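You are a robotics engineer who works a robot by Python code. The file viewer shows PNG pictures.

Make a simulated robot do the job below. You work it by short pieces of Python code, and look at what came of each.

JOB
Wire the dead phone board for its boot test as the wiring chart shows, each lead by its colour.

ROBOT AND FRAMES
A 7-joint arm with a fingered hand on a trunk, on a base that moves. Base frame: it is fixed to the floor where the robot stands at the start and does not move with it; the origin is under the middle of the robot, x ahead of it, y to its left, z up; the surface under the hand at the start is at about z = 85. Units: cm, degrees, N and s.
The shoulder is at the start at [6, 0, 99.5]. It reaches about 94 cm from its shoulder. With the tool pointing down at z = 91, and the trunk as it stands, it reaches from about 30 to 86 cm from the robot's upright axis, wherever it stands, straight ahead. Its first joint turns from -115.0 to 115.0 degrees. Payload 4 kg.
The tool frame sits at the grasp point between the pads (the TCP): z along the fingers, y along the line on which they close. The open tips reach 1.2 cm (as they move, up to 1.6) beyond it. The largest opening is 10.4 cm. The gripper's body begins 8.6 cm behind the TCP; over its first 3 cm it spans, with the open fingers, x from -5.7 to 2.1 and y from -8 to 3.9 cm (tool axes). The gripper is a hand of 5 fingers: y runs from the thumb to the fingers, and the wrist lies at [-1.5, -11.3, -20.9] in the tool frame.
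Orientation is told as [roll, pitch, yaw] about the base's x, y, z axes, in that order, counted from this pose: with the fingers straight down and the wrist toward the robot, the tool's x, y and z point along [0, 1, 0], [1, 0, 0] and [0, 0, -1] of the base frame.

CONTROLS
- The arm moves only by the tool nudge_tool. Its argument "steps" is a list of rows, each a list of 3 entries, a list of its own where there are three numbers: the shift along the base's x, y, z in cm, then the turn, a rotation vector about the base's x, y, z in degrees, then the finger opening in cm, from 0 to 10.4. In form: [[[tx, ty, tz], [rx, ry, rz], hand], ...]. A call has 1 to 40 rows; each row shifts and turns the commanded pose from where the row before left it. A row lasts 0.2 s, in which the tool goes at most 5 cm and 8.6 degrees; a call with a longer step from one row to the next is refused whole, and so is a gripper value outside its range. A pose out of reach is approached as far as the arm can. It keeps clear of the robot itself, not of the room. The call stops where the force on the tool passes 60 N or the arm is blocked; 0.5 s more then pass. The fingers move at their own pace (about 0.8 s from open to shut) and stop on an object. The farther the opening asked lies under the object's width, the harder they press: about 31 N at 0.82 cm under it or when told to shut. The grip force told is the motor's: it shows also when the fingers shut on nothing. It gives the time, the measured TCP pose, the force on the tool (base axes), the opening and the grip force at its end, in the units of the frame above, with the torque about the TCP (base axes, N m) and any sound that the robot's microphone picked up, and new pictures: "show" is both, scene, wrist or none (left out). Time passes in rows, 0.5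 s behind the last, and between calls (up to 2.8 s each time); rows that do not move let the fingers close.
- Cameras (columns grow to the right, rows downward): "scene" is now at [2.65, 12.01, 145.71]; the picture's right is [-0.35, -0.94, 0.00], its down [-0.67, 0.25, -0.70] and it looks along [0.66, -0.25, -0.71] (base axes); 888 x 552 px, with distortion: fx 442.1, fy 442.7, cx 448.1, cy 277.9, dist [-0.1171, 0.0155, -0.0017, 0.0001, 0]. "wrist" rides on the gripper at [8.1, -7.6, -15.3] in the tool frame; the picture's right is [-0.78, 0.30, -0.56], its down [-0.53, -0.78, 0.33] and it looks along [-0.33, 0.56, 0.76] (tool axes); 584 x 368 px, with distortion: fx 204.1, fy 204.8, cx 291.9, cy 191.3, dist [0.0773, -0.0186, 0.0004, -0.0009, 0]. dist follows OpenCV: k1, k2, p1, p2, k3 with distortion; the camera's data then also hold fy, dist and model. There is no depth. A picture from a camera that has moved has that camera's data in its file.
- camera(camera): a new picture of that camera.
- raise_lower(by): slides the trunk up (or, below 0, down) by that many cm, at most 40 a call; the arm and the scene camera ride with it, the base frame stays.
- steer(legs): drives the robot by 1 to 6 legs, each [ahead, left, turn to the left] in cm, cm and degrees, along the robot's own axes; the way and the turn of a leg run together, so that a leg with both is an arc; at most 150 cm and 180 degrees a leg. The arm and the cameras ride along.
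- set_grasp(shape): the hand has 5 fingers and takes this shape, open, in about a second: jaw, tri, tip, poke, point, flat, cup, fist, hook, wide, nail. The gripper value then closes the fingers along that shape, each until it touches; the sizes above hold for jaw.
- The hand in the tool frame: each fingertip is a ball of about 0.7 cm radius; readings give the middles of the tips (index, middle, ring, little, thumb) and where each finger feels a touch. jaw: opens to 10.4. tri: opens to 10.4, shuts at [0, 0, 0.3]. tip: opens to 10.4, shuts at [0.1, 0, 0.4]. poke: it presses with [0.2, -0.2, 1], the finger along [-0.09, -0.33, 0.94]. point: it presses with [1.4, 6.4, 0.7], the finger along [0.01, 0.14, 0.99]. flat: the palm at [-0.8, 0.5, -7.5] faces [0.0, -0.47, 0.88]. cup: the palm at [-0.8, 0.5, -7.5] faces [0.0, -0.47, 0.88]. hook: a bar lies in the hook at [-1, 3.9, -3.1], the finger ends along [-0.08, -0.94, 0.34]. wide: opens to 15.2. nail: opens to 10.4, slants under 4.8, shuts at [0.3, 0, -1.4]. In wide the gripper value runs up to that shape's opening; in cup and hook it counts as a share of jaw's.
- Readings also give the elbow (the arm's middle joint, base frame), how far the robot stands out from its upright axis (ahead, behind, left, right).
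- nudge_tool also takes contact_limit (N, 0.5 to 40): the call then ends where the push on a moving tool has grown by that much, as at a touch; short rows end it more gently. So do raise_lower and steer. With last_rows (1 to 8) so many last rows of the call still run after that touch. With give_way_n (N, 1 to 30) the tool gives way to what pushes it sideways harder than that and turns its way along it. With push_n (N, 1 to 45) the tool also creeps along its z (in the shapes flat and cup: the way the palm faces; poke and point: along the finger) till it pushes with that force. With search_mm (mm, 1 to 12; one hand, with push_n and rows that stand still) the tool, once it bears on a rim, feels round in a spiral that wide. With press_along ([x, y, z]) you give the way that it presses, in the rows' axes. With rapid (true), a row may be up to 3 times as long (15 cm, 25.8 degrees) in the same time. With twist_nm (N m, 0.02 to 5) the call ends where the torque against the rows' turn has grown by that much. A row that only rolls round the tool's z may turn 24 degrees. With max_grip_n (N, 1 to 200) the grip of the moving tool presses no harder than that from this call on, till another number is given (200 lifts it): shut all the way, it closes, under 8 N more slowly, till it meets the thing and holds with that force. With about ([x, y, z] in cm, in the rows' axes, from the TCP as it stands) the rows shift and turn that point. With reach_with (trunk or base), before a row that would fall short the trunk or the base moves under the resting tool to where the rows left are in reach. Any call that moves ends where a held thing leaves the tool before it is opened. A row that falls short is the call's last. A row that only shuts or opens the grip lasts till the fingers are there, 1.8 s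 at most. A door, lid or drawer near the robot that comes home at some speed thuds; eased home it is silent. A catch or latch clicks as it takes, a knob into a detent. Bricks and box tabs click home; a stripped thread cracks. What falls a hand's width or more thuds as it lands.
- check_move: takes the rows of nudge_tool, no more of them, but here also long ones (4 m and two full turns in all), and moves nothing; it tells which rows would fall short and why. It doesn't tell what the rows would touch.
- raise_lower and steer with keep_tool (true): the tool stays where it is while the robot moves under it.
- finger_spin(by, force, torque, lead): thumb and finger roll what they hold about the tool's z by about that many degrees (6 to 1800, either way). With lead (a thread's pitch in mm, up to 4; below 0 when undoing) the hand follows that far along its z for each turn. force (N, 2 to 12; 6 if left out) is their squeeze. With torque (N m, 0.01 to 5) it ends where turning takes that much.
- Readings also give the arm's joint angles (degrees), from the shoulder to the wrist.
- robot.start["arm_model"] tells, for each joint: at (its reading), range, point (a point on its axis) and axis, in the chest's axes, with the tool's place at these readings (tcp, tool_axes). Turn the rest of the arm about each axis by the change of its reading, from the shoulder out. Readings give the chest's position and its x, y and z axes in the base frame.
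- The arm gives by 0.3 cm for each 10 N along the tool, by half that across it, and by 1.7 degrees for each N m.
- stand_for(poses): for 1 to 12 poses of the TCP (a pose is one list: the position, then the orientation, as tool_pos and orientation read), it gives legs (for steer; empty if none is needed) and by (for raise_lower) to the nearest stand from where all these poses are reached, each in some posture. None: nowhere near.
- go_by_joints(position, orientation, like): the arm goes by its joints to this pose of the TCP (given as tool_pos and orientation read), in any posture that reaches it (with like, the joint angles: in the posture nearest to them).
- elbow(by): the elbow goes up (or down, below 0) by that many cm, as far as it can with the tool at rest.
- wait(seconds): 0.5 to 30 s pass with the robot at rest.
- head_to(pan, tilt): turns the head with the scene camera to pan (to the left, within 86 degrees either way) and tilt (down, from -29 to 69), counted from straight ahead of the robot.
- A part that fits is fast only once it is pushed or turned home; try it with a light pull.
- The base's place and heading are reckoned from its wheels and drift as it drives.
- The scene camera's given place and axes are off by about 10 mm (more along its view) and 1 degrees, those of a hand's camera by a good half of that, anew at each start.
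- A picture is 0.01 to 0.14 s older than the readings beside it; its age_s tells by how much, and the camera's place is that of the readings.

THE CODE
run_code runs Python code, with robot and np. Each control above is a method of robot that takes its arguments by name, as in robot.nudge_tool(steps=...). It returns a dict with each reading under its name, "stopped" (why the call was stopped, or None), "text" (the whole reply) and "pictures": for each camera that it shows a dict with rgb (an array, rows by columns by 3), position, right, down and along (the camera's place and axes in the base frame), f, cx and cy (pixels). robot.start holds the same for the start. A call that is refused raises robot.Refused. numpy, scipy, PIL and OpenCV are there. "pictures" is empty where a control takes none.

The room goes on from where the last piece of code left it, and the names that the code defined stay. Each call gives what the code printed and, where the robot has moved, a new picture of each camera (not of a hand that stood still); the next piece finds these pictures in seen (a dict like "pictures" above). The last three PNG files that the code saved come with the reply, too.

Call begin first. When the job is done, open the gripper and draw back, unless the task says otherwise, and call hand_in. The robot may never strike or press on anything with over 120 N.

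Request:
begin()

```text
The code runs in /workdir/runs/start0.
time_s: 0.0
tool_pos: [37.03, -30.62, 119.72]
orientation: [0.0, 0.0, 0.0]
wrist_force: [0.4, -0.4, 0.3]
torque: [0.02, 0.0, -0.04]
finger_gap: 10.35
gripper_force: 0.1
shape: jaw
fingertips: [[0.53, 5.75, 0.39], [-1.04, 5.89, 0.42], [-2.88, 5.87, 0.04], [-4.35, 5.7, -1.95], [-0.05, -5.88, 0.2]]
joint angles: [47.6, 5.3, -12.3, 74.4, 32.9, 81.1, -59.2]
elbow: [8.16, -2.49, 134.34]
trunk travel left (down, up): [-57.5, 41.5]
robot x, y, heading: [0.09, 0.19, 0.1]
stands out: [44.6, 27.6, 27.6, 37.4]
chest position: [0.07, 0.05, 99.44]
chest axes: [[1.0, 0.0, -0.0006], [0.0, 1.0, 0.0001], [0.0006, -0.0001, 1.0]]
head pan, tilt: [-20.8, 45.3]
at 0 s; pictures: scene, wrist
```

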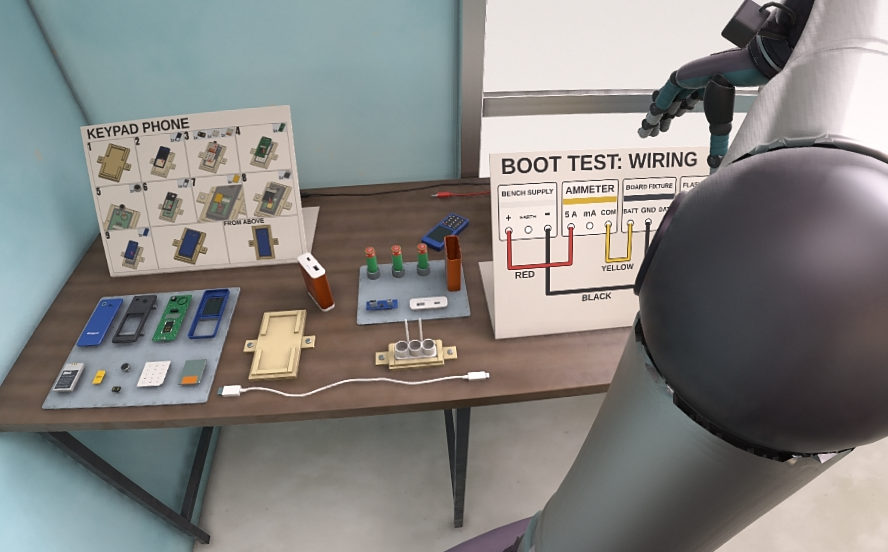

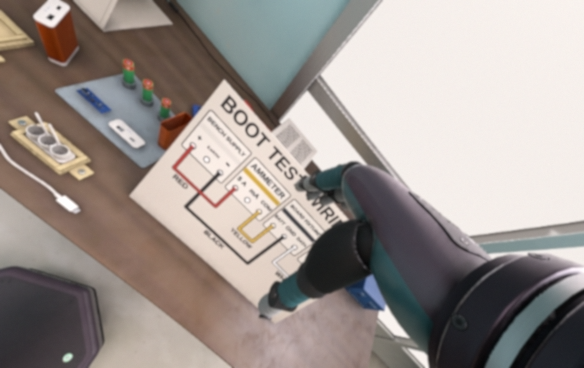

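```python
from PIL import Image
import cv2, json
print(robot.start.keys())
print(robot.start['arm_model'])
for k,p in robot.start['pictures'].items():
    print(k,{a:b for a,b in p.items() if a!='rgb'})
def save(p,name,scale=1,crop=None):
    im=p['rgb'] if isinstance(p,dict) else p
    im=Image.fromarray(np.asarray(im).astype(np.uint8))
    if crop: im=im.crop(crop)
    if scale!=1: im=im.resize((int(im.width*scale),int(im.height*scale)),Image.LANCZOS)
    im.save(name)
r=robot.head_to(pan=-65,tilt=35); save(r['pictures']['scene'],'a.png')
r=robot.head_to(pan=40,tilt=35); save(r['pictures']['scene'],'b.png')
r=robot.head_to(pan=-20,tilt=25); print(r['text'])
```

```text
dict_keys(['stopped', 'text', 'time_s', 'tool_pos', 'orientation', 'wrist_force', 'torque', 'finger_gap', 'gripper_force', 'shape', 'fingertips', 'joint angles', 'elbow', 'trunk travel left (down, up)', 'robot x, y, heading', 'stands out', 'chest position', 'chest axes', 'head pan, tilt', 'pictures', 'arm_model'])
{'at': [47.64, 5.3, -12.29, 74.41, 32.86, 81.11, -59.23], 'range': [[-112.0, 112.0], [-18.0, 155.0], [-147.0, 147.0], [2.0, 152.0], [-164.0, 164.0], [-115.0, 115.0], [-172.0, 172.0]], 'point': [[5.95, 0.01, -9.99], [5.94, 0.01, 0.01], [6.59, -0.7, 10.47], [8.1, -2.37, 34.87], [13.66, -11.88, 36.9], [25.48, -32.08, 41.21], [29.7, -32.08, 35.62]], 'axis': [[0.0006, -0.0001, -1.0], [0.7389, 0.6738, 0.0003], [0.0617, -0.0681, 0.9958], [0.8648, 0.5018, -0.0192], [0.4966, -0.8489, 0.1811], [0.686, 0.5117, 0.5174], [0.6022, -0.0002, -0.7983]], 'slides': [False, False, False, False, False, False, False], 'tcp': [36.84, -30.58, 20.29], 'tool_axes': [[0.0001, 1.0, -0.0001], [1.0, -0.0001, 0.0005], [0.0005, -0.0001, -1.0]]}
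scene {'position': array([  2.65,  12.01, 145.71]), 'right': array([-3.547e-01, -9.350e-01,  1.000e-04]), 'down': array([-0.6656,  0.2524, -0.7024]), 'along': array([ 0.6567, -0.2492, -0.7118]), 'f': 442.1, 'cx': 448.1, 'cy': 277.9, 'fy': 442.7, 'dist': array([-1.171e-01,  1.550e-02, -1.700e-03,  1.000e-04,  0.000e+00]), 'model': 'radial', 'age_s': 0.041}
wrist {'position': array([ 29.33, -22.45, 134.97]), 'right': array([ 0.2968, -0.7769,  0.5553]), 'down': array([-0.7772, -0.5344, -0.3323]), 'along': array([ 0.555 , -0.3329, -0.7623]), 'f': 204.1, 'cx': 291.9, 'cy': 191.3, 'fy': 204.8, 'dist': array([ 0.0773, -0.0186,  0.0004, -0.0009,  0.    ]), 'model': 'radial', 'age_s': 0.044}
time_s: 5.4
tool_pos: [37.0, -30.6, 119.68]
orientation: [0.0, 0.1, 0.0]
wrist_force: [-0.7, 0.1, -0.5]
torque: [0.01, 0.04, -0.01]
finger_gap: 10.35
gripper_force: 0.1
shape: jaw
fingertips: [[0.53, 5.75, 0.39], [-1.04, 5.89, 0.42], [-2.88, 5.87, 0.04], [-4.35, 5.7, -1.95], [-0.05, -5.88, 0.2]]
joint angles: [47.6, 5.3, -12.3, 74.5, 32.8, 81.1, -59.2]
elbow: [8.16, -2.49, 134.34]
trunk travel left (down, up): [-57.5, 41.5]
robot x, y, heading: [0.09, 0.19, 0.1]
stands out: [44.6, 27.6, 27.6, 37.4]
chest position: [0.07, 0.04, 99.44]
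chest axes: [[1.0, 0.0, -0.0006], [0.0, 1.0, 0.0001], [0.0006, -0.0001, 1.0]]
head pan, tilt: [-19.9, 25.1]
at 5 s; pictures: scene, wrist, a.png, b.png
```

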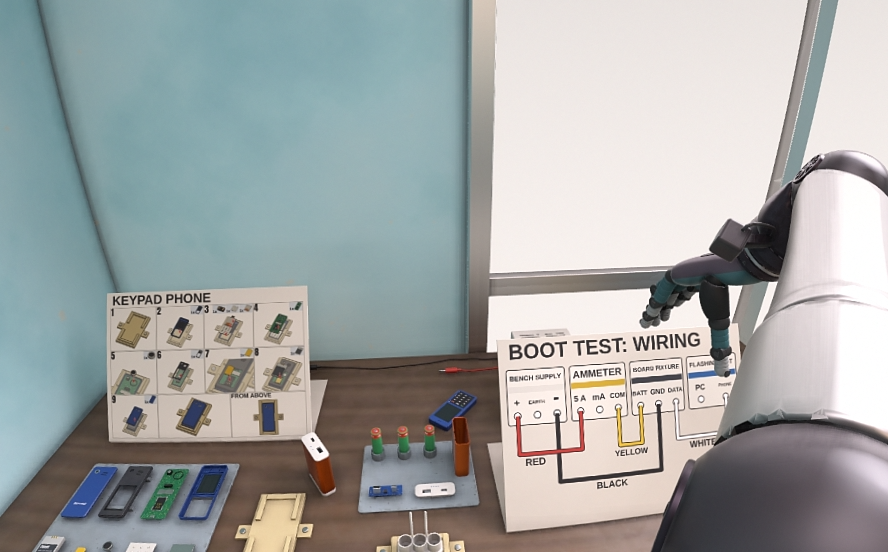

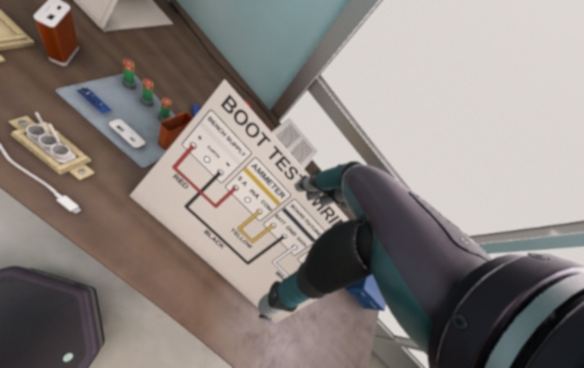

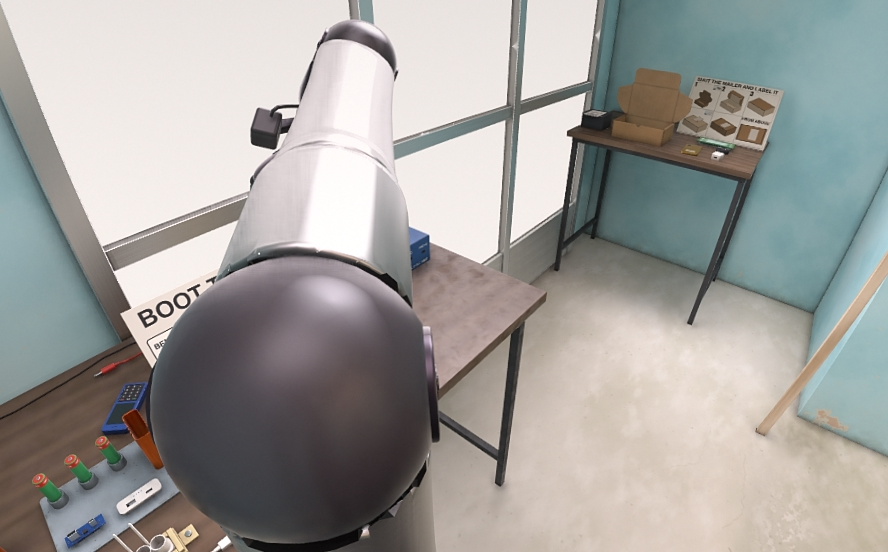

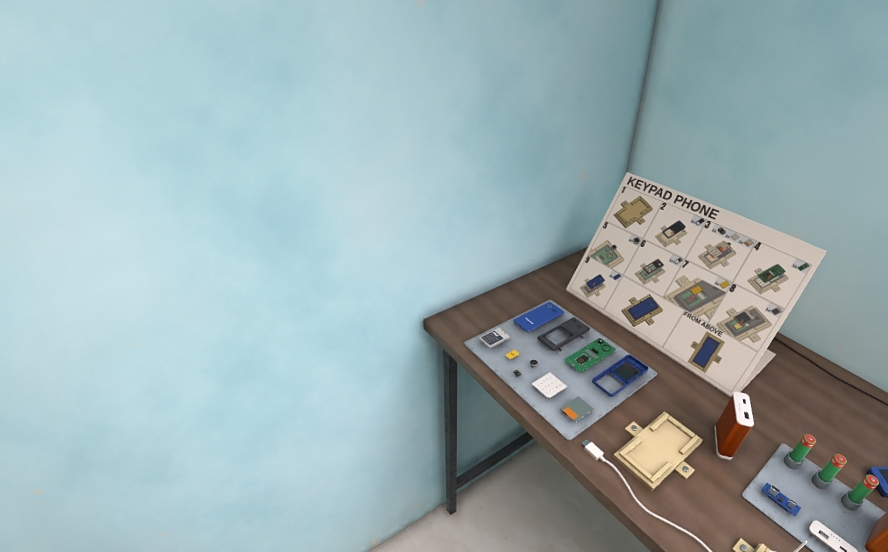

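```python
r=robot.elbow(by=-15); print(r['text'])
r=robot.head_to(pan=-85,tilt=25); save(r['pictures']['scene'],'a.png')
r=robot.head_to(pan=85,tilt=30); save(r['pictures']['scene'],'b.png')
r=robot.head_to(pan=-45,tilt=35); print(r['text'])
```

```text
time_s: 8.4
tool_pos: [37.04, -30.59, 119.68]
orientation: [-0.1, 0.0, 0.0]
wrist_force: [0.0, 0.6, -1.0]
torque: [-0.01, 0.0, -0.01]
finger_gap: 10.35
gripper_force: 0.1
shape: jaw
fingertips: [[0.53, 5.75, 0.39], [-1.04, 5.89, 0.42], [-2.88, 5.87, 0.04], [-4.35, 5.7, -1.95], [-0.05, -5.88, 0.2]]
joint angles: [1.3, 41.2, -110.6, 74.6, 83.6, 113.4, -79.1]
elbow: [29.15, -0.36, 125.57]
out of reach, approached as far as the arm can: row 1
trunk travel left (down, up): [-57.5, 41.5]
robot x, y, heading: [0.09, 0.19, 0.1]
stands out: [44.6, 27.6, 27.6, 36.8]
chest position: [0.13, -0.02, 99.42]
chest axes: [[1.0, 0.0, -0.0011], [0.0, 1.0, 0.0001], [0.0011, -0.0001, 1.0]]
head pan, tilt: [-19.9, 25.1]
time_s: 15.6
tool_pos: [37.08, -30.63, 119.7]
orientation: [0.0, 0.1, 0.0]
wrist_force: [0.8, -0.2, -0.5]
torque: [0.02, 0.02, -0.05]
finger_gap: 10.35
gripper_force: 0.0
shape: jaw
fingertips: [[0.53, 5.75, 0.39], [-1.04, 5.89, 0.42], [-2.88, 5.87, 0.04], [-4.35, 5.7, -1.95], [-0.05, -5.88, 0.2]]
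joint angles: [1.5, 41.1, -110.3, 74.4, 83.5, 113.4, -78.9]
elbow: [28.9, -0.67, 125.75]
trunk travel left (down, up): [-57.5, 41.5]
robot x, y, heading: [0.09, 0.19, 0.1]
stands out: [44.6, 27.6, 27.6, 36.9]
chest position: [0.14, -0.02, 99.42]
chest axes: [[1.0, 0.0, -0.0012], [0.0, 1.0, 0.0001], [0.0012, -0.0001, 1.0]]
head pan, tilt: [-45.0, 35.0]
at 16 s; pictures: scene, wrist, a.png, b.png
```

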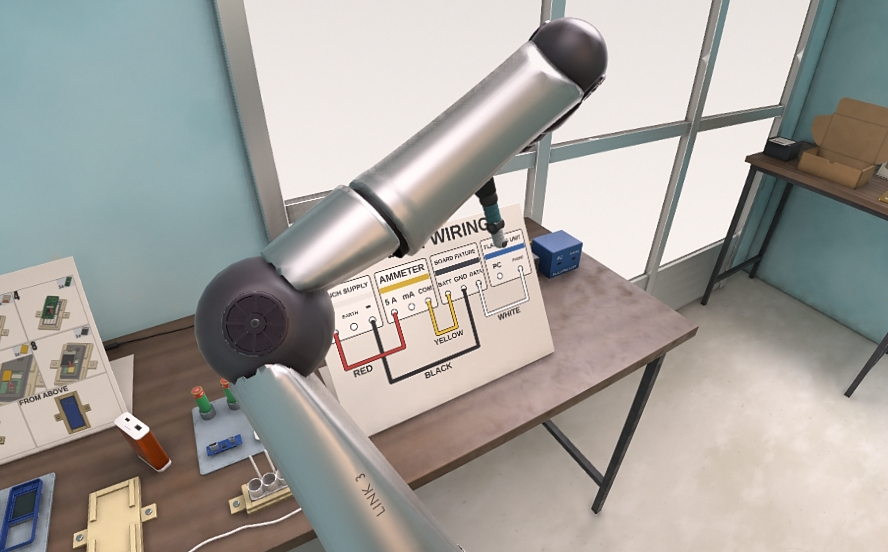

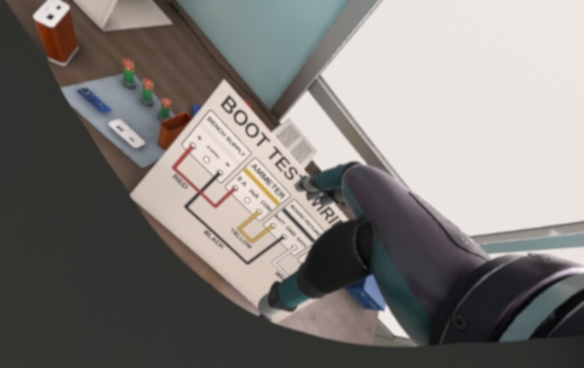

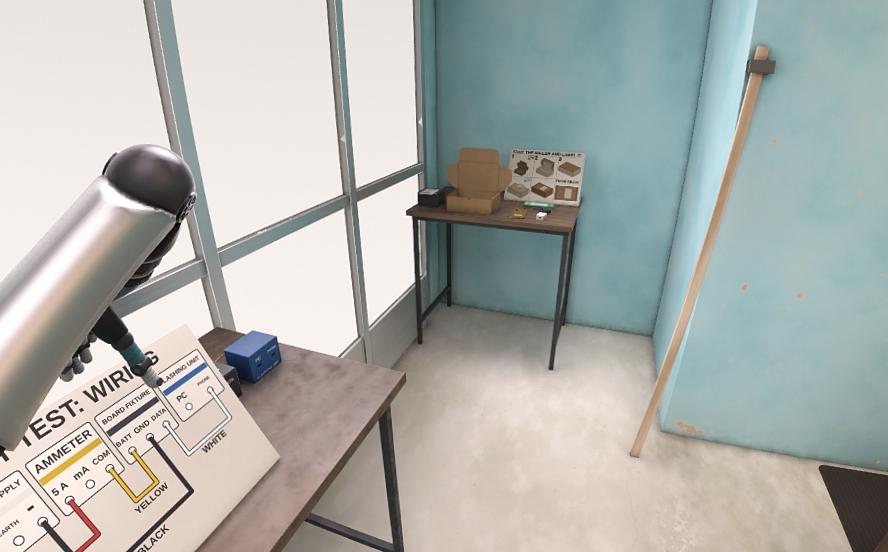

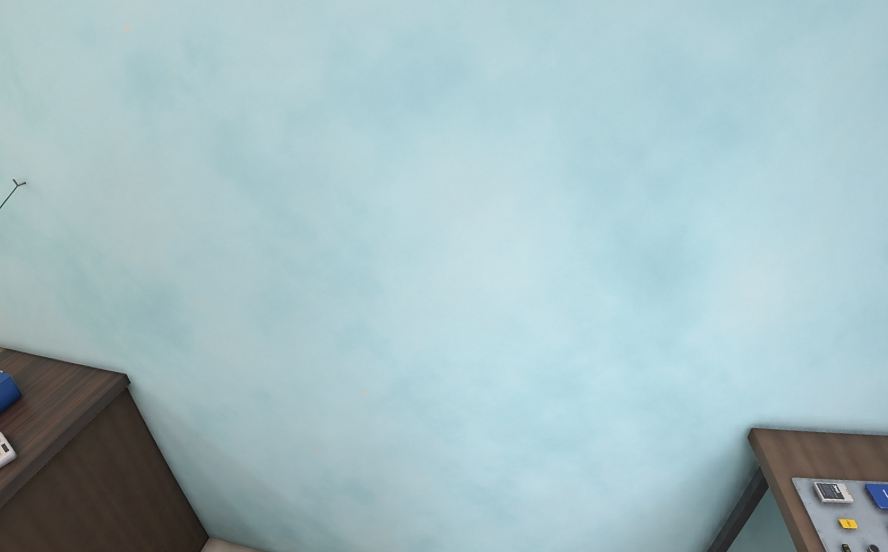

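```python
r=robot.raise_lower(by=30); print(r['text'])
r=robot.head_to(pan=-40,tilt=50); 
```

```text
time_s: 19.7
tool_pos: [37.08, -30.62, 149.52]
orientation: [0.0, 0.1, 0.0]
wrist_force: [2.2, 0.2, -0.6]
torque: [-0.01, -0.02, 0.02]
finger_gap: 10.35
gripper_force: 0.1
shape: jaw
fingertips: [[0.53, 5.75, 0.39], [-1.04, 5.89, 0.42], [-2.88, 5.87, 0.04], [-4.35, 5.7, -1.95], [-0.05, -5.88, 0.2]]
joint angles: [1.6, 41.4, -110.6, 74.4, 83.9, 113.7, -79.0]
elbow: [29.27, -0.45, 155.45]
trunk travel left (down, up): [-87.5, 11.5]
robot x, y, heading: [0.09, 0.19, 0.1]
stands out: [44.7, 27.6, 27.6, 36.9]
chest position: [0.23, 0.05, 129.44]
chest axes: [[1.0, 0.0, -0.0011], [0.0, 1.0, 0.0001], [0.0011, -0.0001, 1.0]]
head pan, tilt: [-45.0, 35.0]
at 21 s; pictures: scene, wrist
```

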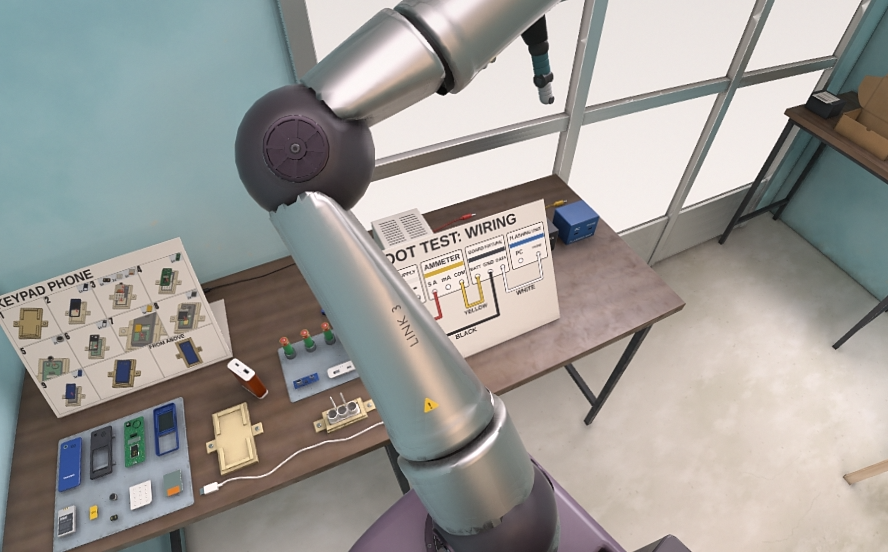

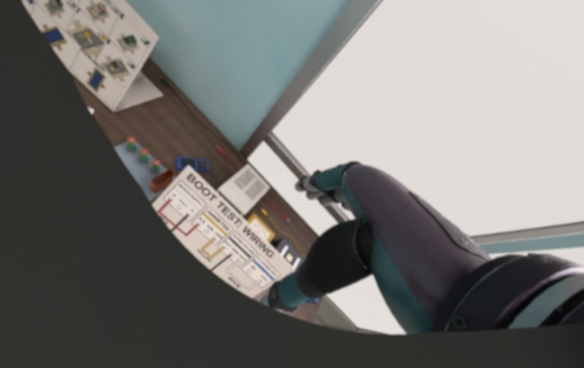

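```python
from scipy.spatial.transform import Rotation as Rot
np.set_printoptions(precision=2,suppress=True,linewidth=150)
def K(p): return np.array([[p['f'],0,p['cx']],[0,p['fy'],p['cy']],[0,0,1.]])
def Rc(p): return np.array([p['right'],p['down'],p['along']]).T
def ray(p,u,v):
    n=cv2.undistortPointsIter(np.array([[[u,v]]],float),K(p),np.array(p['dist'],float),None,None,(3,100,1e-9))[0,0]
    d=Rc(p)@np.array([n[0],n[1],1.]); return np.array(p['position'],float),d/np.linalg.norm(d)
def onz(p,u,v,z=85):
    o,d=ray(p,u,v); return o+d*(z-o[2])/d[2]
def proj(p,X):
    X=np.atleast_2d(np.array(X,float)); c=(X-p['position'])@Rc(p)
    return cv2.projectPoints(c,np.zeros(3),np.zeros(3),K(p),np.array(p['dist'],float))[0][:,0]
def tri(obs):
    A=np.zeros((3,3));b=np.zeros(3)
    for p,u,v in obs:
        o,d=ray(p,u,v);M=np.eye(3)-np.outer(d,d);A+=M;b+=M@o
    X=np.linalg.solve(A,b)
    return X,[float(np.round(np.linalg.norm(proj(p,X)[0]-[u,v]),1)) for p,u,v in obs]
s0=robot.start['pictures']['scene']; s1=seen['scene']
for n,uv in dict(chartBL=(496,337),front1=(0,430),front2=(600,390),back1=(300,190),back2=(470,178),redplug=(440,196)).items(): print(n,onz(s0,*uv))
for n,uv in dict(chartBR=(559,319),cornerFR=(684,306),cornerBR=(553,175),blue=(567,244),blue2=(595,234),yellow=(558,202),red=(465,217)).items(): print(n,onz(s1,*uv))
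print(tri([(s0,489,153),(robot.start['pictures']['wrist'],223,79)]))
print(s1['position'])
save(s1,'a.png',3,(350,150,650,350))
save(seen['wrist'],'b.png',4,(150,130,350,330))
```

```text
chartBL [ 42.49 -11.87  85.  ]
front1 [51.85 70.8  85.  ]
front2 [ 27.05 -22.79  85.  ]
back1 [99.76 13.99 85.  ]
back2 [ 89.46 -26.78  85.  ]
redplug [ 84.79 -17.1   85.  ]
chartBR [ 30.78 -51.35  85.  ]
cornerFR [ 11.82 -79.78  85.  ]
cornerBR [ 70.54 -94.54  85.  ]
blue [ 46.5  -73.02  85.  ]
blue2 [ 43.82 -82.69  85.  ]
yellow [ 60.32 -85.15  85.  ]
red [ 73.71 -58.    85.  ]
(array([ 57.43, -15.73, 110.77]), [2.6, 2.9])
[  0.86   9.7  174.95]
at 21 s; pictures: a.png, b.png
```

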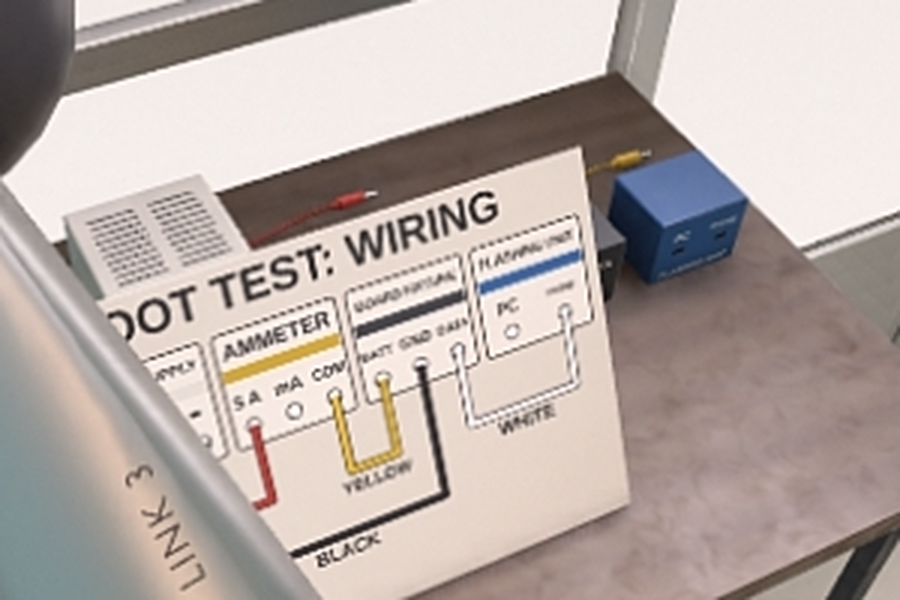

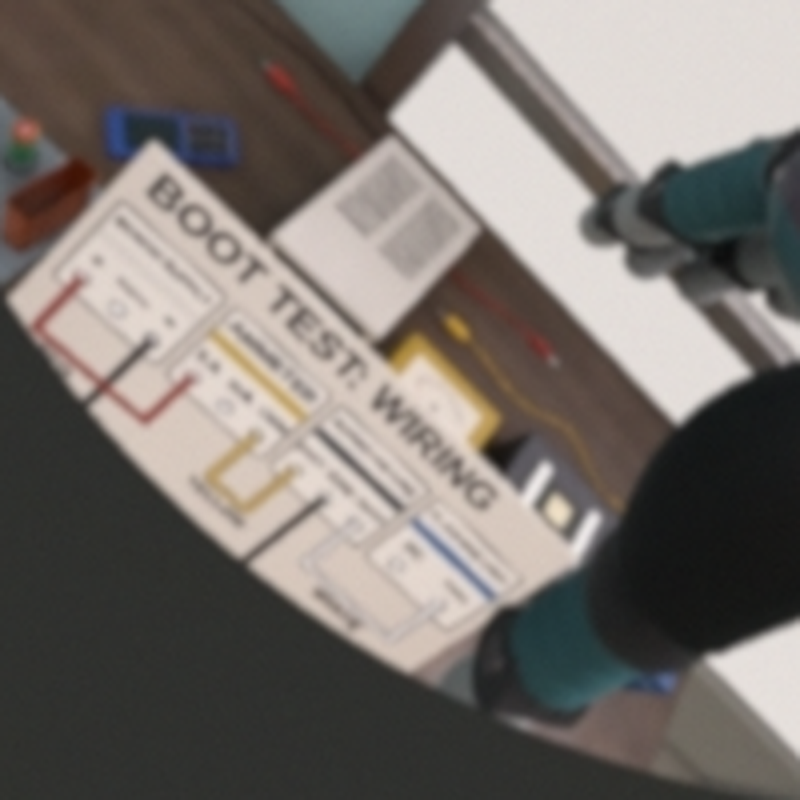

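```python
AM=robot.start['arm_model']
q0=np.array(AM['at']);PT=np.array(AM['point']);AX=np.array(AM['axis']);AX/=np.linalg.norm(AX,axis=1)[:,None]
RNG=np.array(AM['range']);T0=np.array(AM['tcp']);RT0=np.array(AM['tool_axes']).T
R0=np.array([[0,1,0],[1,0,0],[0,0,-1.]]).T
def fk(q):
    R=np.eye(3);t=np.zeros(3);pts=[]
    for i in range(7):
        pts.append(R@PT[i]+t)
        Ri=Rot.from_rotvec(AX[i]*np.radians(q[i]-q0[i])).as_matrix()
        t=t+R@(PT[i]-Ri@PT[i]);R=R@Ri
    return R@T0+t,R@RT0,np.array(pts)
def ori2R(o): return Rot.from_euler('xyz',o,degrees=True).as_matrix()@R0
def R2ori(R): return Rot.from_matrix(R@R0.T).as_euler('xyz',degrees=True)
print(fk(r['joint angles']), r['tool_pos'], r['chest position'])
q=q0.copy(); q[0]+=35
p,R,pts=fk(q); print(p,R2ori(R))
r=robot.go_by_joints(position=list(p+np.array(r['chest position'])),orientation=list(R2ori(R)),like=list(q)); print(r['text'])
r=robot.steer(legs=[[-8,0,-15]]); print(r['text'])
r=robot.head_to(pan=-60,tilt=60)
```

```text
(array([ 36.85, -30.57,  20.36]), array([[-0.,  1.,  0.],
       [ 1.,  0.,  0.],
       [ 0.,  0., -1.]]), array([[  5.95,   0.01,  -9.99],
       [  5.94,   0.01,   0.01],
       [ 12.87,  -0.18,   7.91],
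       [ 29.02,  -0.63,  26.33],
       [ 27.88, -10.69,  31.11],
       [ 25.48, -32.08,  41.27],
       [ 29.7 , -32.07,  35.69]])) [37.08, -30.61, 149.56] [0.23, 0.06, 129.42]
[ 13.7  -42.78  20.28] [  0.02  -0.03 -35.01]
time_s: 24.1
tool_pos: [13.8, -42.7, 149.69]
orientation: [0.2, -0.2, -35.1]
wrist_force: [-0.9, -0.5, 0.8]
torque: [-0.02, 0.04, -0.01]
finger_gap: 10.35
gripper_force: 0.0
shape: jaw
fingertips: [[0.53, 5.75, 0.39], [-1.04, 5.89, 0.42], [-2.88, 5.87, 0.04], [-4.35, 5.7, -1.95], [-0.05, -5.88, 0.2]]
joint angles: [79.6, 5.1, -15.5, 74.9, 33.3, 80.9, -59.3]
elbow: [6.5, -3.06, 164.33]
trunk travel left (down, up): [-87.5, 11.5]
robot x, y, heading: [0.09, 0.19, 0.1]
stands out: [27.6, 27.6, 27.6, 50.5]
chest position: [0.03, -0.08, 129.5]
chest axes: [[1.0, 0.0, 0.0001], [0.0, 1.0, 0.0003], [-0.0001, -0.0003, 1.0]]
head pan, tilt: [-39.9, 50.0]
time_s: 25.8
tool_pos: [-5.54, -43.9, 149.66]
orientation: [0.2, -0.1, -50.1]
wrist_force: [0.4, 0.5, 0.1]
torque: [-0.04, -0.02, -0.02]
finger_gap: 10.35
gripper_force: 0.0
shape: jaw
fingertips: [[0.53, 5.75, 0.39], [-1.04, 5.89, 0.42], [-2.88, 5.87, 0.04], [-4.35, 5.7, -1.95], [-0.05, -5.88, 0.2]]
joint angles: [79.6, 5.2, -15.6, 74.8, 33.4, 81.1, -59.3]
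elbow: [-2.29, -3.64, 164.48]
trunk travel left (down, up): [-87.5, 11.5]
robot x, y, heading: [-7.91, 1.31, -15.1]
stands out: [27.6, 27.6, 27.6, 50.6]
chest position: [-7.91, 1.03, 129.48]
chest axes: [[0.9658, -0.2593, 0.0003], [0.2593, 0.9658, 0.0004], [-0.0004, -0.0003, 1.0]]
head pan, tilt: [-39.9, 50.0]
at 27 s; pictures: scene, wrist
```

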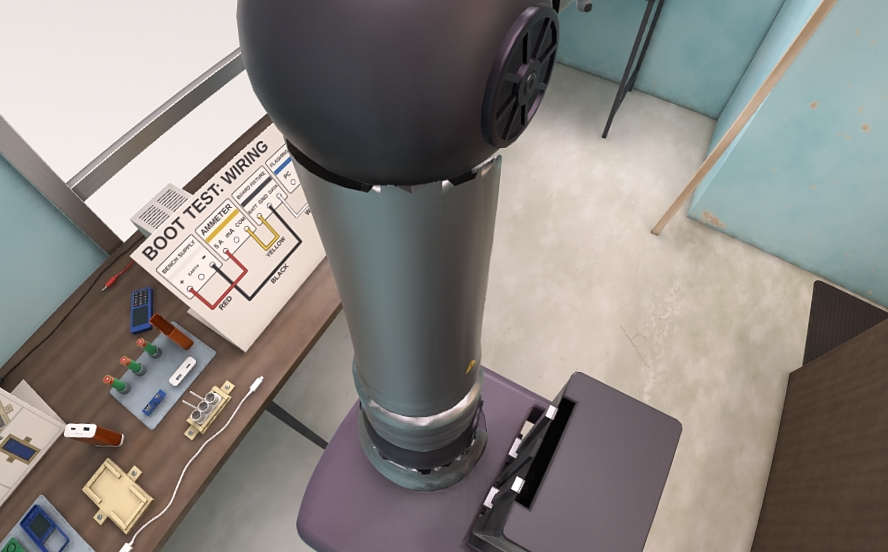

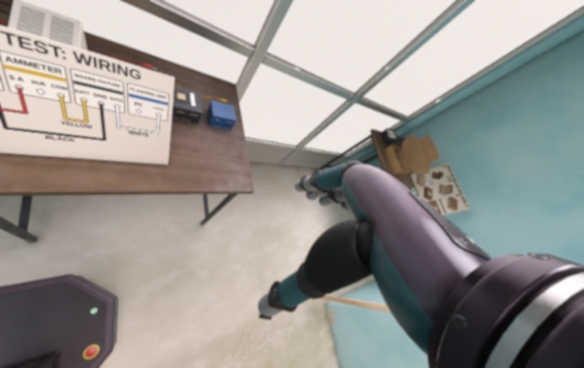

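```python
s2=seen['scene']
a=np.radians(-15); EU=np.array([np.cos(a),np.sin(a),0]); EV=np.array([-np.sin(a),np.cos(a),0]); EZ=np.array([0,0,1.])
RB=np.array([EU,EV,EZ]).T
def toB(X): return np.array(X)@RB
def frB(X): return RB@np.array(X,float)
for n,uv in dict(pole=(655,232),wallcorner=(688,217),mat=(816,281),wall=(887,312),leg=(604,136)).items(): print(n,toB(onz(s2,*uv,0)))
for n,uv in dict(counter=(790,372),counter2=(750,551)).items(): print(n,toB(onz(s2,*uv,0)))
for n,uv in dict(chartBR=(559,319),cornerFR=(684,306),cornerBR=(553,175),blue=(567,244),blue2=(595,234),yellow=(558,202),red=(465,217)).items(): print(n,toB(onz(s1,*uv)))
print(toB([-7.9,1.3,0]))
```

```text
pole [ -35.81 -153.44    0.  ]
wallcorner [ -48.62 -172.06    0.  ]
mat [-118.32 -168.31    0.  ]
wall [-157.32 -170.2     0.  ]
leg [   9.48 -205.7     0.  ]
counter [-112.44 -112.49    0.  ]
counter2 [-112.3   -34.65    0.  ]
chartBR [ 43.02 -41.63  85.  ]
cornerFR [ 32.06 -74.    85.  ]
cornerBR [ 92.6  -73.06  85.  ]
blue [ 63.81 -58.5   85.  ]
blue2 [ 63.73 -68.53  85.  ]
yellow [ 80.3  -66.64  85.  ]
red [ 86.21 -36.95  85.  ]
[-7.97 -0.79  0.  ]
at 27 s; pictures: none, as the robot has not moved
```

```python
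r=robot.steer(legs=[[0,-85,0]]); print(r['text'])
r=robot.head_to(pan=25,tilt=50)
s3=r['pictures']['scene']
```

```text
time_s: 31.7
tool_pos: [-26.07, -123.68, 149.6]
orientation: [0.2, -0.1, -50.0]
wrist_force: [0.2, 0.0, -0.3]
torque: [-0.01, 0.02, 0.03]
finger_gap: 10.35
gripper_force: 0.1
shape: jaw
fingertips: [[0.53, 5.75, 0.39], [-1.04, 5.89, 0.42], [-2.88, 5.87, 0.04], [-4.35, 5.7, -1.95], [-0.05, -5.88, 0.2]]
joint angles: [79.6, 5.2, -15.6, 74.8, 33.4, 81.1, -59.3]
elbow: [-23.03, -83.55, 164.5]
trunk travel left (down, up): [-87.5, 11.5]
robot x, y, heading: [-29.0, -78.55, -14.9]
stands out: [27.6, 27.6, 27.6, 50.5]
chest position: [-28.73, -78.81, 129.57]
chest axes: [[0.9665, -0.2566, 0.0], [0.2566, 0.9665, -0.0001], [0.0, 0.0001, 1.0]]
head pan, tilt: [-60.0, 59.9]
at 34 s; pictures: scene, wrist
```

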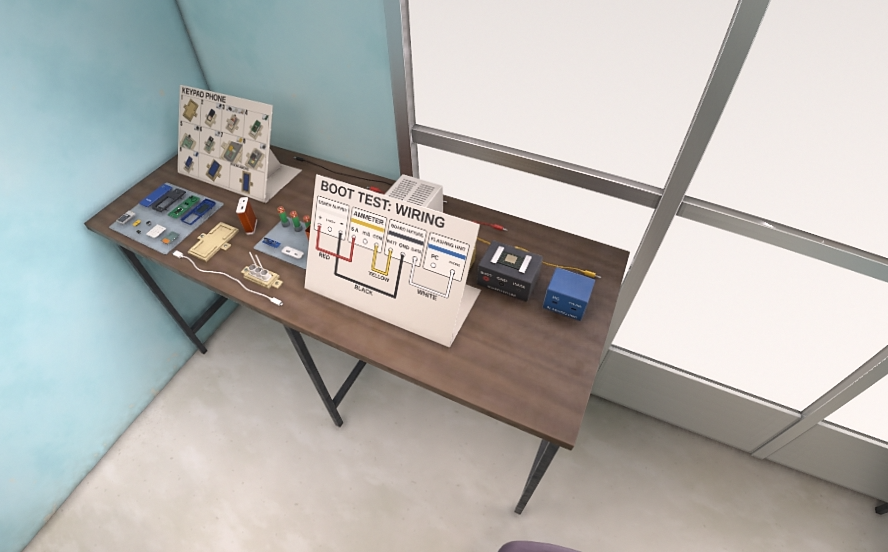

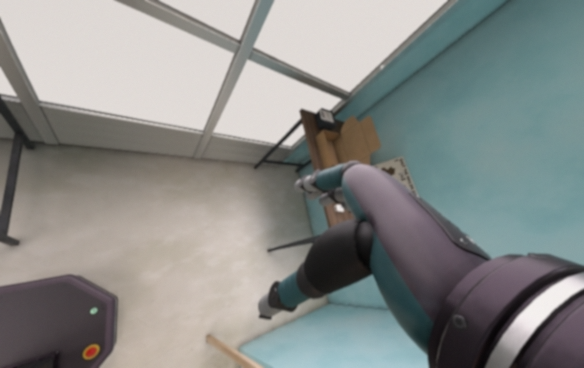

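```python
save(s3,'a.png',3,(280,140,640,360))
r=robot.steer(legs=[[0,-26,0],[55,0,0]]); print(r['text'])
r=robot.head_to(pan=78,tilt=52)
s4=r['pictures']['scene']
```

```text
time_s: 38.4
tool_pos: [20.26, -162.53, 149.69]
orientation: [0.2, -0.1, -49.8]
wrist_force: [0.0, -0.4, -0.1]
torque: [-0.01, -0.01, 0.01]
finger_gap: 10.35
gripper_force: 0.1
shape: jaw
fingertips: [[0.53, 5.75, 0.39], [-1.04, 5.89, 0.42], [-2.88, 5.87, 0.04], [-4.35, 5.7, -1.95], [-0.05, -5.88, 0.2]]
joint angles: [79.6, 5.2, -15.6, 74.8, 33.4, 81.1, -59.3]
elbow: [23.29, -122.51, 164.52]
trunk travel left (down, up): [-87.5, 11.5]
robot x, y, heading: [18.03, -117.72, -15.1]
stands out: [27.6, 27.6, 27.6, 50.6]
chest position: [17.75, -117.56, 129.45]
chest axes: [[0.9671, -0.2542, 0.0006], [0.2542, 0.9671, 0.0003], [-0.0007, -0.0001, 1.0]]
head pan, tilt: [25.0, 50.0]
at 40 s; pictures: scene, wrist, a.png
```

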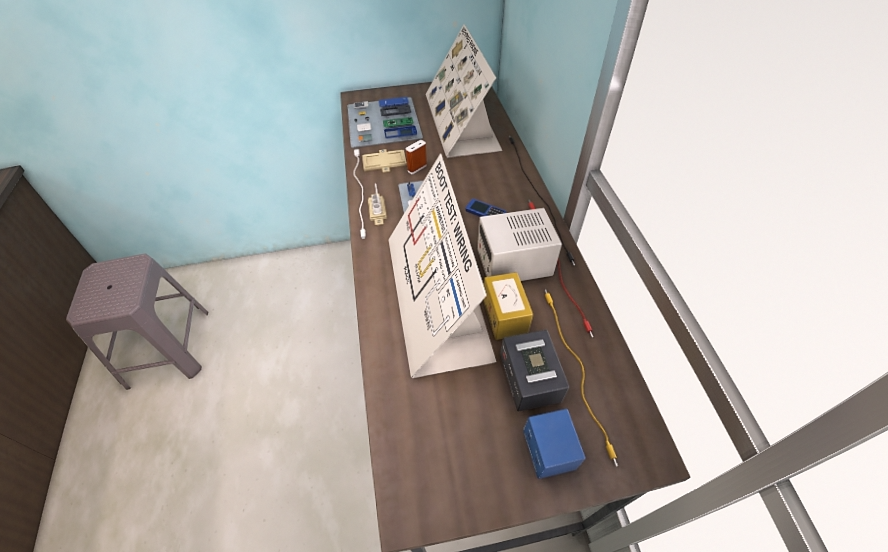

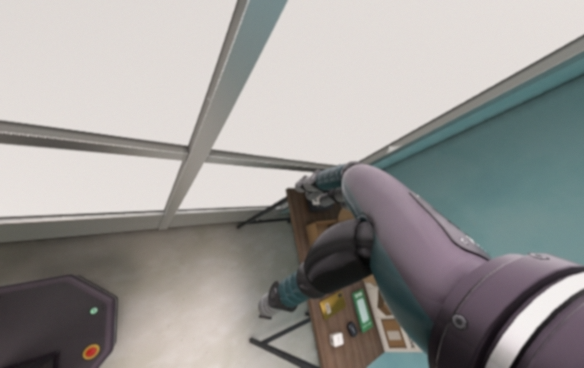

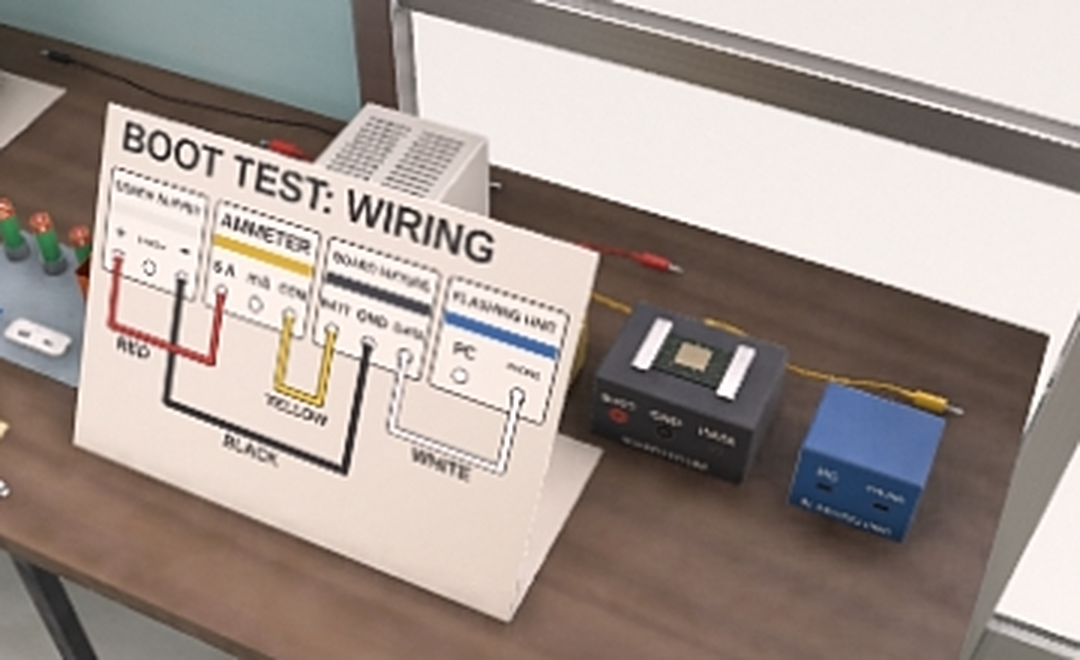

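```python
save(s4,'a.png',3,(340,120,700,500))
r=robot.raise_lower(by=-35); print(r['text'])
r=robot.head_to(pan=80,tilt=35)
s5=r['pictures']['scene']
save(s5,'b.png',3,(280,120,680,450))
```

```text
time_s: 44.8
tool_pos: [20.32, -162.56, 114.73]
orientation: [0.2, -0.1, -49.8]
wrist_force: [-0.1, 0.6, -0.4]
torque: [0.03, -0.01, 0.05]
finger_gap: 10.35
gripper_force: 0.0
shape: jaw
fingertips: [[0.53, 5.75, 0.39], [-1.04, 5.89, 0.42], [-2.88, 5.87, 0.04], [-4.35, 5.7, -1.95], [-0.05, -5.88, 0.2]]
joint angles: [80.0, 5.3, -15.1, 74.6, 33.3, 81.1, -59.3]
elbow: [23.45, -122.37, 129.67]
trunk travel left (down, up): [-52.5, 46.5]
robot x, y, heading: [18.05, -117.73, -15.1]
stands out: [27.6, 27.6, 27.6, 50.6]
chest position: [17.79, -117.59, 94.48]
chest axes: [[0.9672, -0.2542, 0.0], [0.2542, 0.9672, 0.0003], [-0.0001, -0.0003, 1.0]]
head pan, tilt: [78.0, 52.0]
at 46 s; pictures: scene, wrist, a.png, b.png
```

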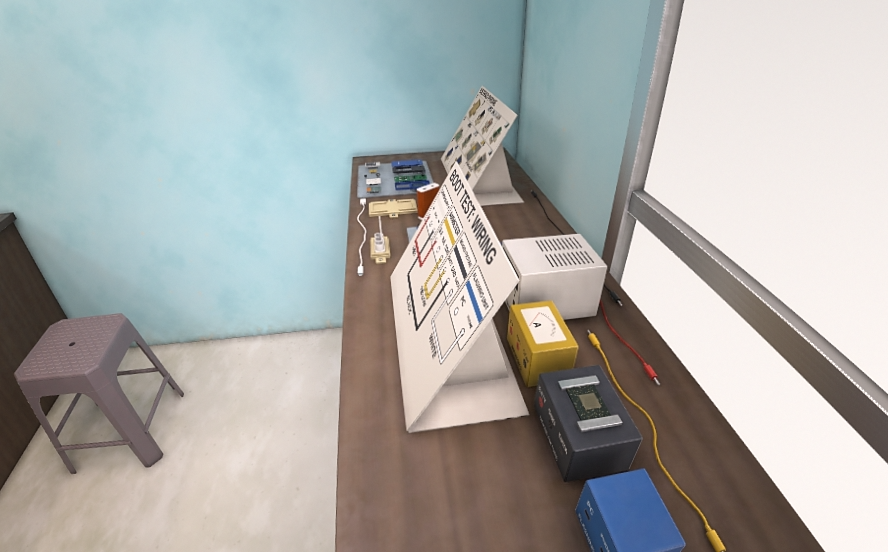

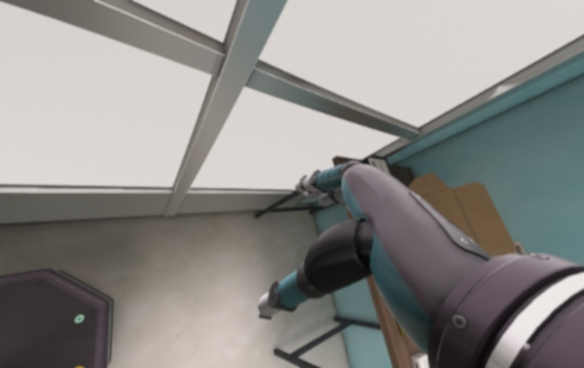

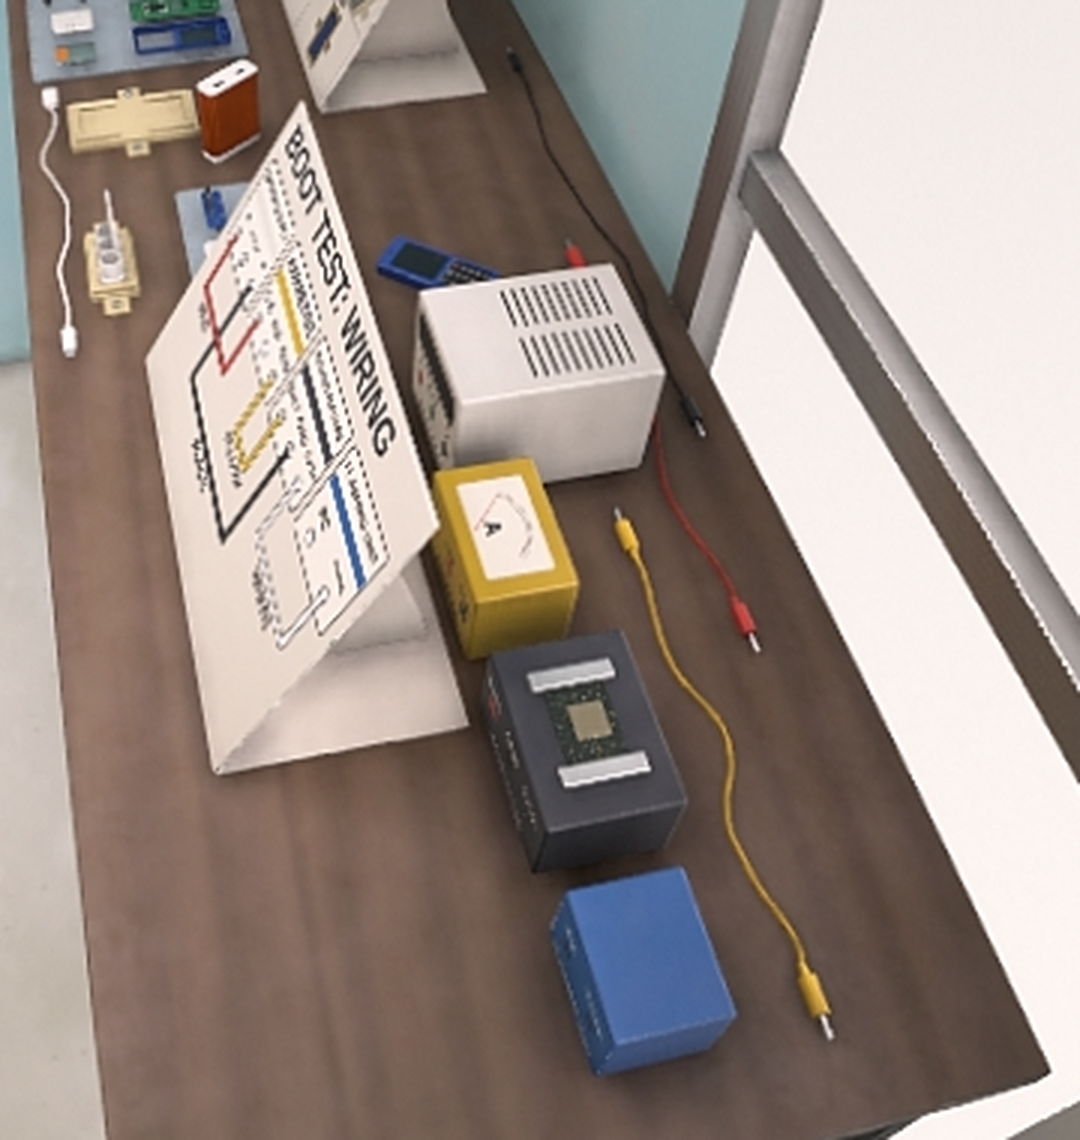

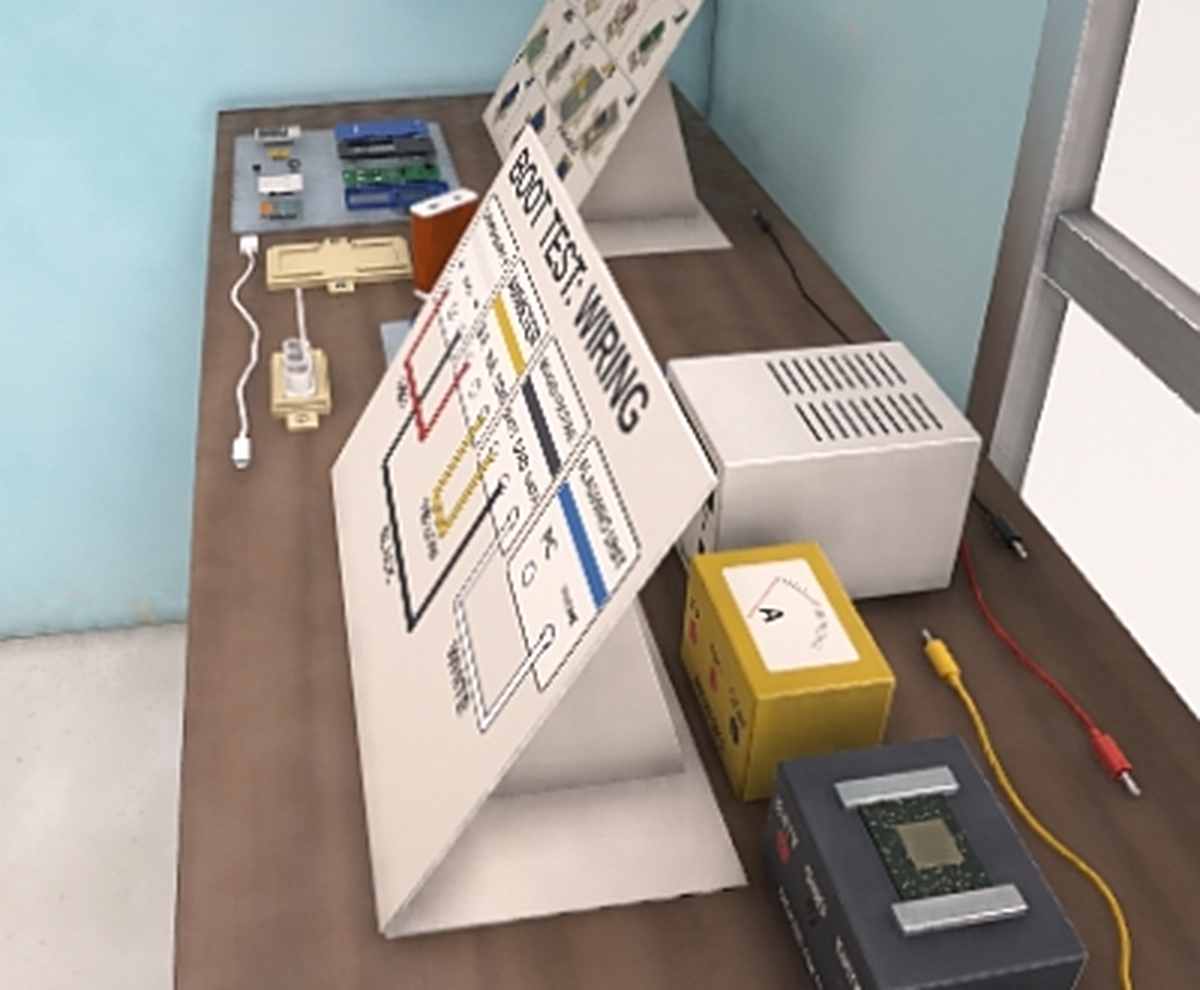

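```python
A=lambda x,y:(340+x/3,120+y/3); B=lambda x,y:(280+x/3,120+y/3)
pts=dict(chartTR=((438,525),(717,483)),chartTL=((303,102),(529,126)),chartBR=((217,774),(385,937)),chartBL=((146,360),(332,473)),footR=((467,725),(746,884)),strutR=((428,637),(682,771)),
 supFR=((455,405),(722,464)),supBR=((664,374),(980,437)),supBL=((611,265),(903,343)),supFL=((420,290),(668,361)),
 amBL=((531,460),(818,544)),amBR=((578,585),(893,679)),amFR=((472,603),(745,697)),amFL=((434,470),(692,556)),
 fxBL=((622,632),(958,737)),fxFL=((490,653),(781,763)),
 yelTipL=((617,510),(925,631)),redTipR=((757,650),(1135,792)),blkTipR=((703,435),(1024,556)),blkTipL=((510,48),(755,210)),usbR=((69,356),(241,467)))
for n,(p4,p5) in pts.items():
    X,e=tri([(s4,*A(*p4)),(s5,*B(*p5))]); print(n,toB(X),e)
for n,p4 in dict(yelTipR=(829,1037),redTipL=(568,241),cornerBR=(1049,1072),usbL=(51,88)).items(): print(n,toB(onz(s4,*A(*p4),85.5)))
for uv in [(688,476),(382,551),(342,93),(497,84)]: print(toB(onz(s4,*uv)))
print('window', toB(tri([(s4,590,172),(s5,632,194)])[0]))
```

```text
chartTR [ 59.25 -42.17 111.31] [0.3, 0.4]
chartTL [ 59.41  -0.08 110.99] [0.1, 0.1]
chartBR [ 44.23 -42.86  85.39] [0.2, 0.2]
chartBL [44.3  -0.08 84.52] [0.4, 0.5]
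footR [ 63.27 -42.72  85.25] [0.5, 0.7]
strutR [ 62.06 -34.9   85.77] [0.2, 0.3]
supFR [ 66.89 -22.32  97.87] [0.8, 1.0]
supBR [ 83.65 -22.65  98.11] [0.0, 0.1]
supBL [84.32 -9.31 97.28] [0.8, 0.9]
supFL [67.54 -8.7  97.03] [0.3, 0.3]
amBL [ 72.55 -25.34  93.39] [0.4, 0.5]
amBR [ 72.37 -37.33  93.49] [0.1, 0.1]
amFR [ 64.27 -37.09  93.36] [0.4, 0.5]
amFL [ 65.04 -24.1   92.54] [0.4, 0.6]
fxBL [ 74.41 -41.47  92.87] [0.1, 0.2]
fxFL [ 64.82 -40.98  92.44] [0.6, 0.8]
yelTipL [ 80.62 -26.44  86.02] [0.1, 0.1]
redTipR [ 86.92 -41.63  86.02] [0.0, 0.0]
blkTipR [ 91.07 -20.03  85.67] [0.3, 0.3]
blkTipL [91.43 39.62 85.45] [0.2, 0.2]
usbR [37.35  1.98 84.47] [0.6, 0.7]
yelTipR [ 80.58 -70.37  85.5 ]
redTipL [87.3   6.56 85.5 ]
cornerBR [ 94.27 -76.32  85.5 ]
usbL [38.6  42.79 85.5 ]
[ 94.34 -75.94  85.  ]
[ 33.26 -75.56  85.  ]
[35.22 82.91 85.  ]
[97.28 76.6  85.  ]
window [ 97.31  -4.97 103.69]
at 46 s; pictures: none, as the robot has not moved
```

```python
r=robot.steer(legs=[[-48,0,0],[0,42,0]]); 
r=robot.raise_lower(by=-25)
r=robot.head_to(pan=0,tilt=28); print(r['text'])
s6=r['pictures']['scene']; print(toB(s6['position']))
save(s6,'a.png',4,(330,200,600,340))
```

```text
time_s: 56.6
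tool_pos: [-15.3, -110.41, 89.55]
orientation: [0.2, -0.1, -50.1]
wrist_force: [0.8, 0.3, -0.1]
torque: [0.02, 0.05, 0.0]
finger_gap: 10.35
gripper_force: 0.0
shape: jaw
fingertips: [[0.53, 5.75, 0.39], [-1.04, 5.89, 0.42], [-2.88, 5.87, 0.04], [-4.35, 5.7, -1.95], [-0.05, -5.88, 0.2]]
joint angles: [80.2, 5.1, -14.8, 75.4, 33.3, 80.6, -59.5]
elbow: [-12.29, -70.43, 104.72]
trunk travel left (down, up): [-27.6, 71.4]
robot x, y, heading: [-17.91, -65.55, -15.0]
stands out: [27.6, 27.6, 27.6, 50.5]
chest position: [-17.71, -65.67, 69.8]
chest axes: [[0.966, -0.2586, 0.0], [0.2586, 0.966, 0.0003], [-0.0001, -0.0003, 1.0]]
head pan, tilt: [0.1, 28.1]
[  4.29 -52.63 119.02]
at 57 s; pictures: scene, wrist, a.png
```

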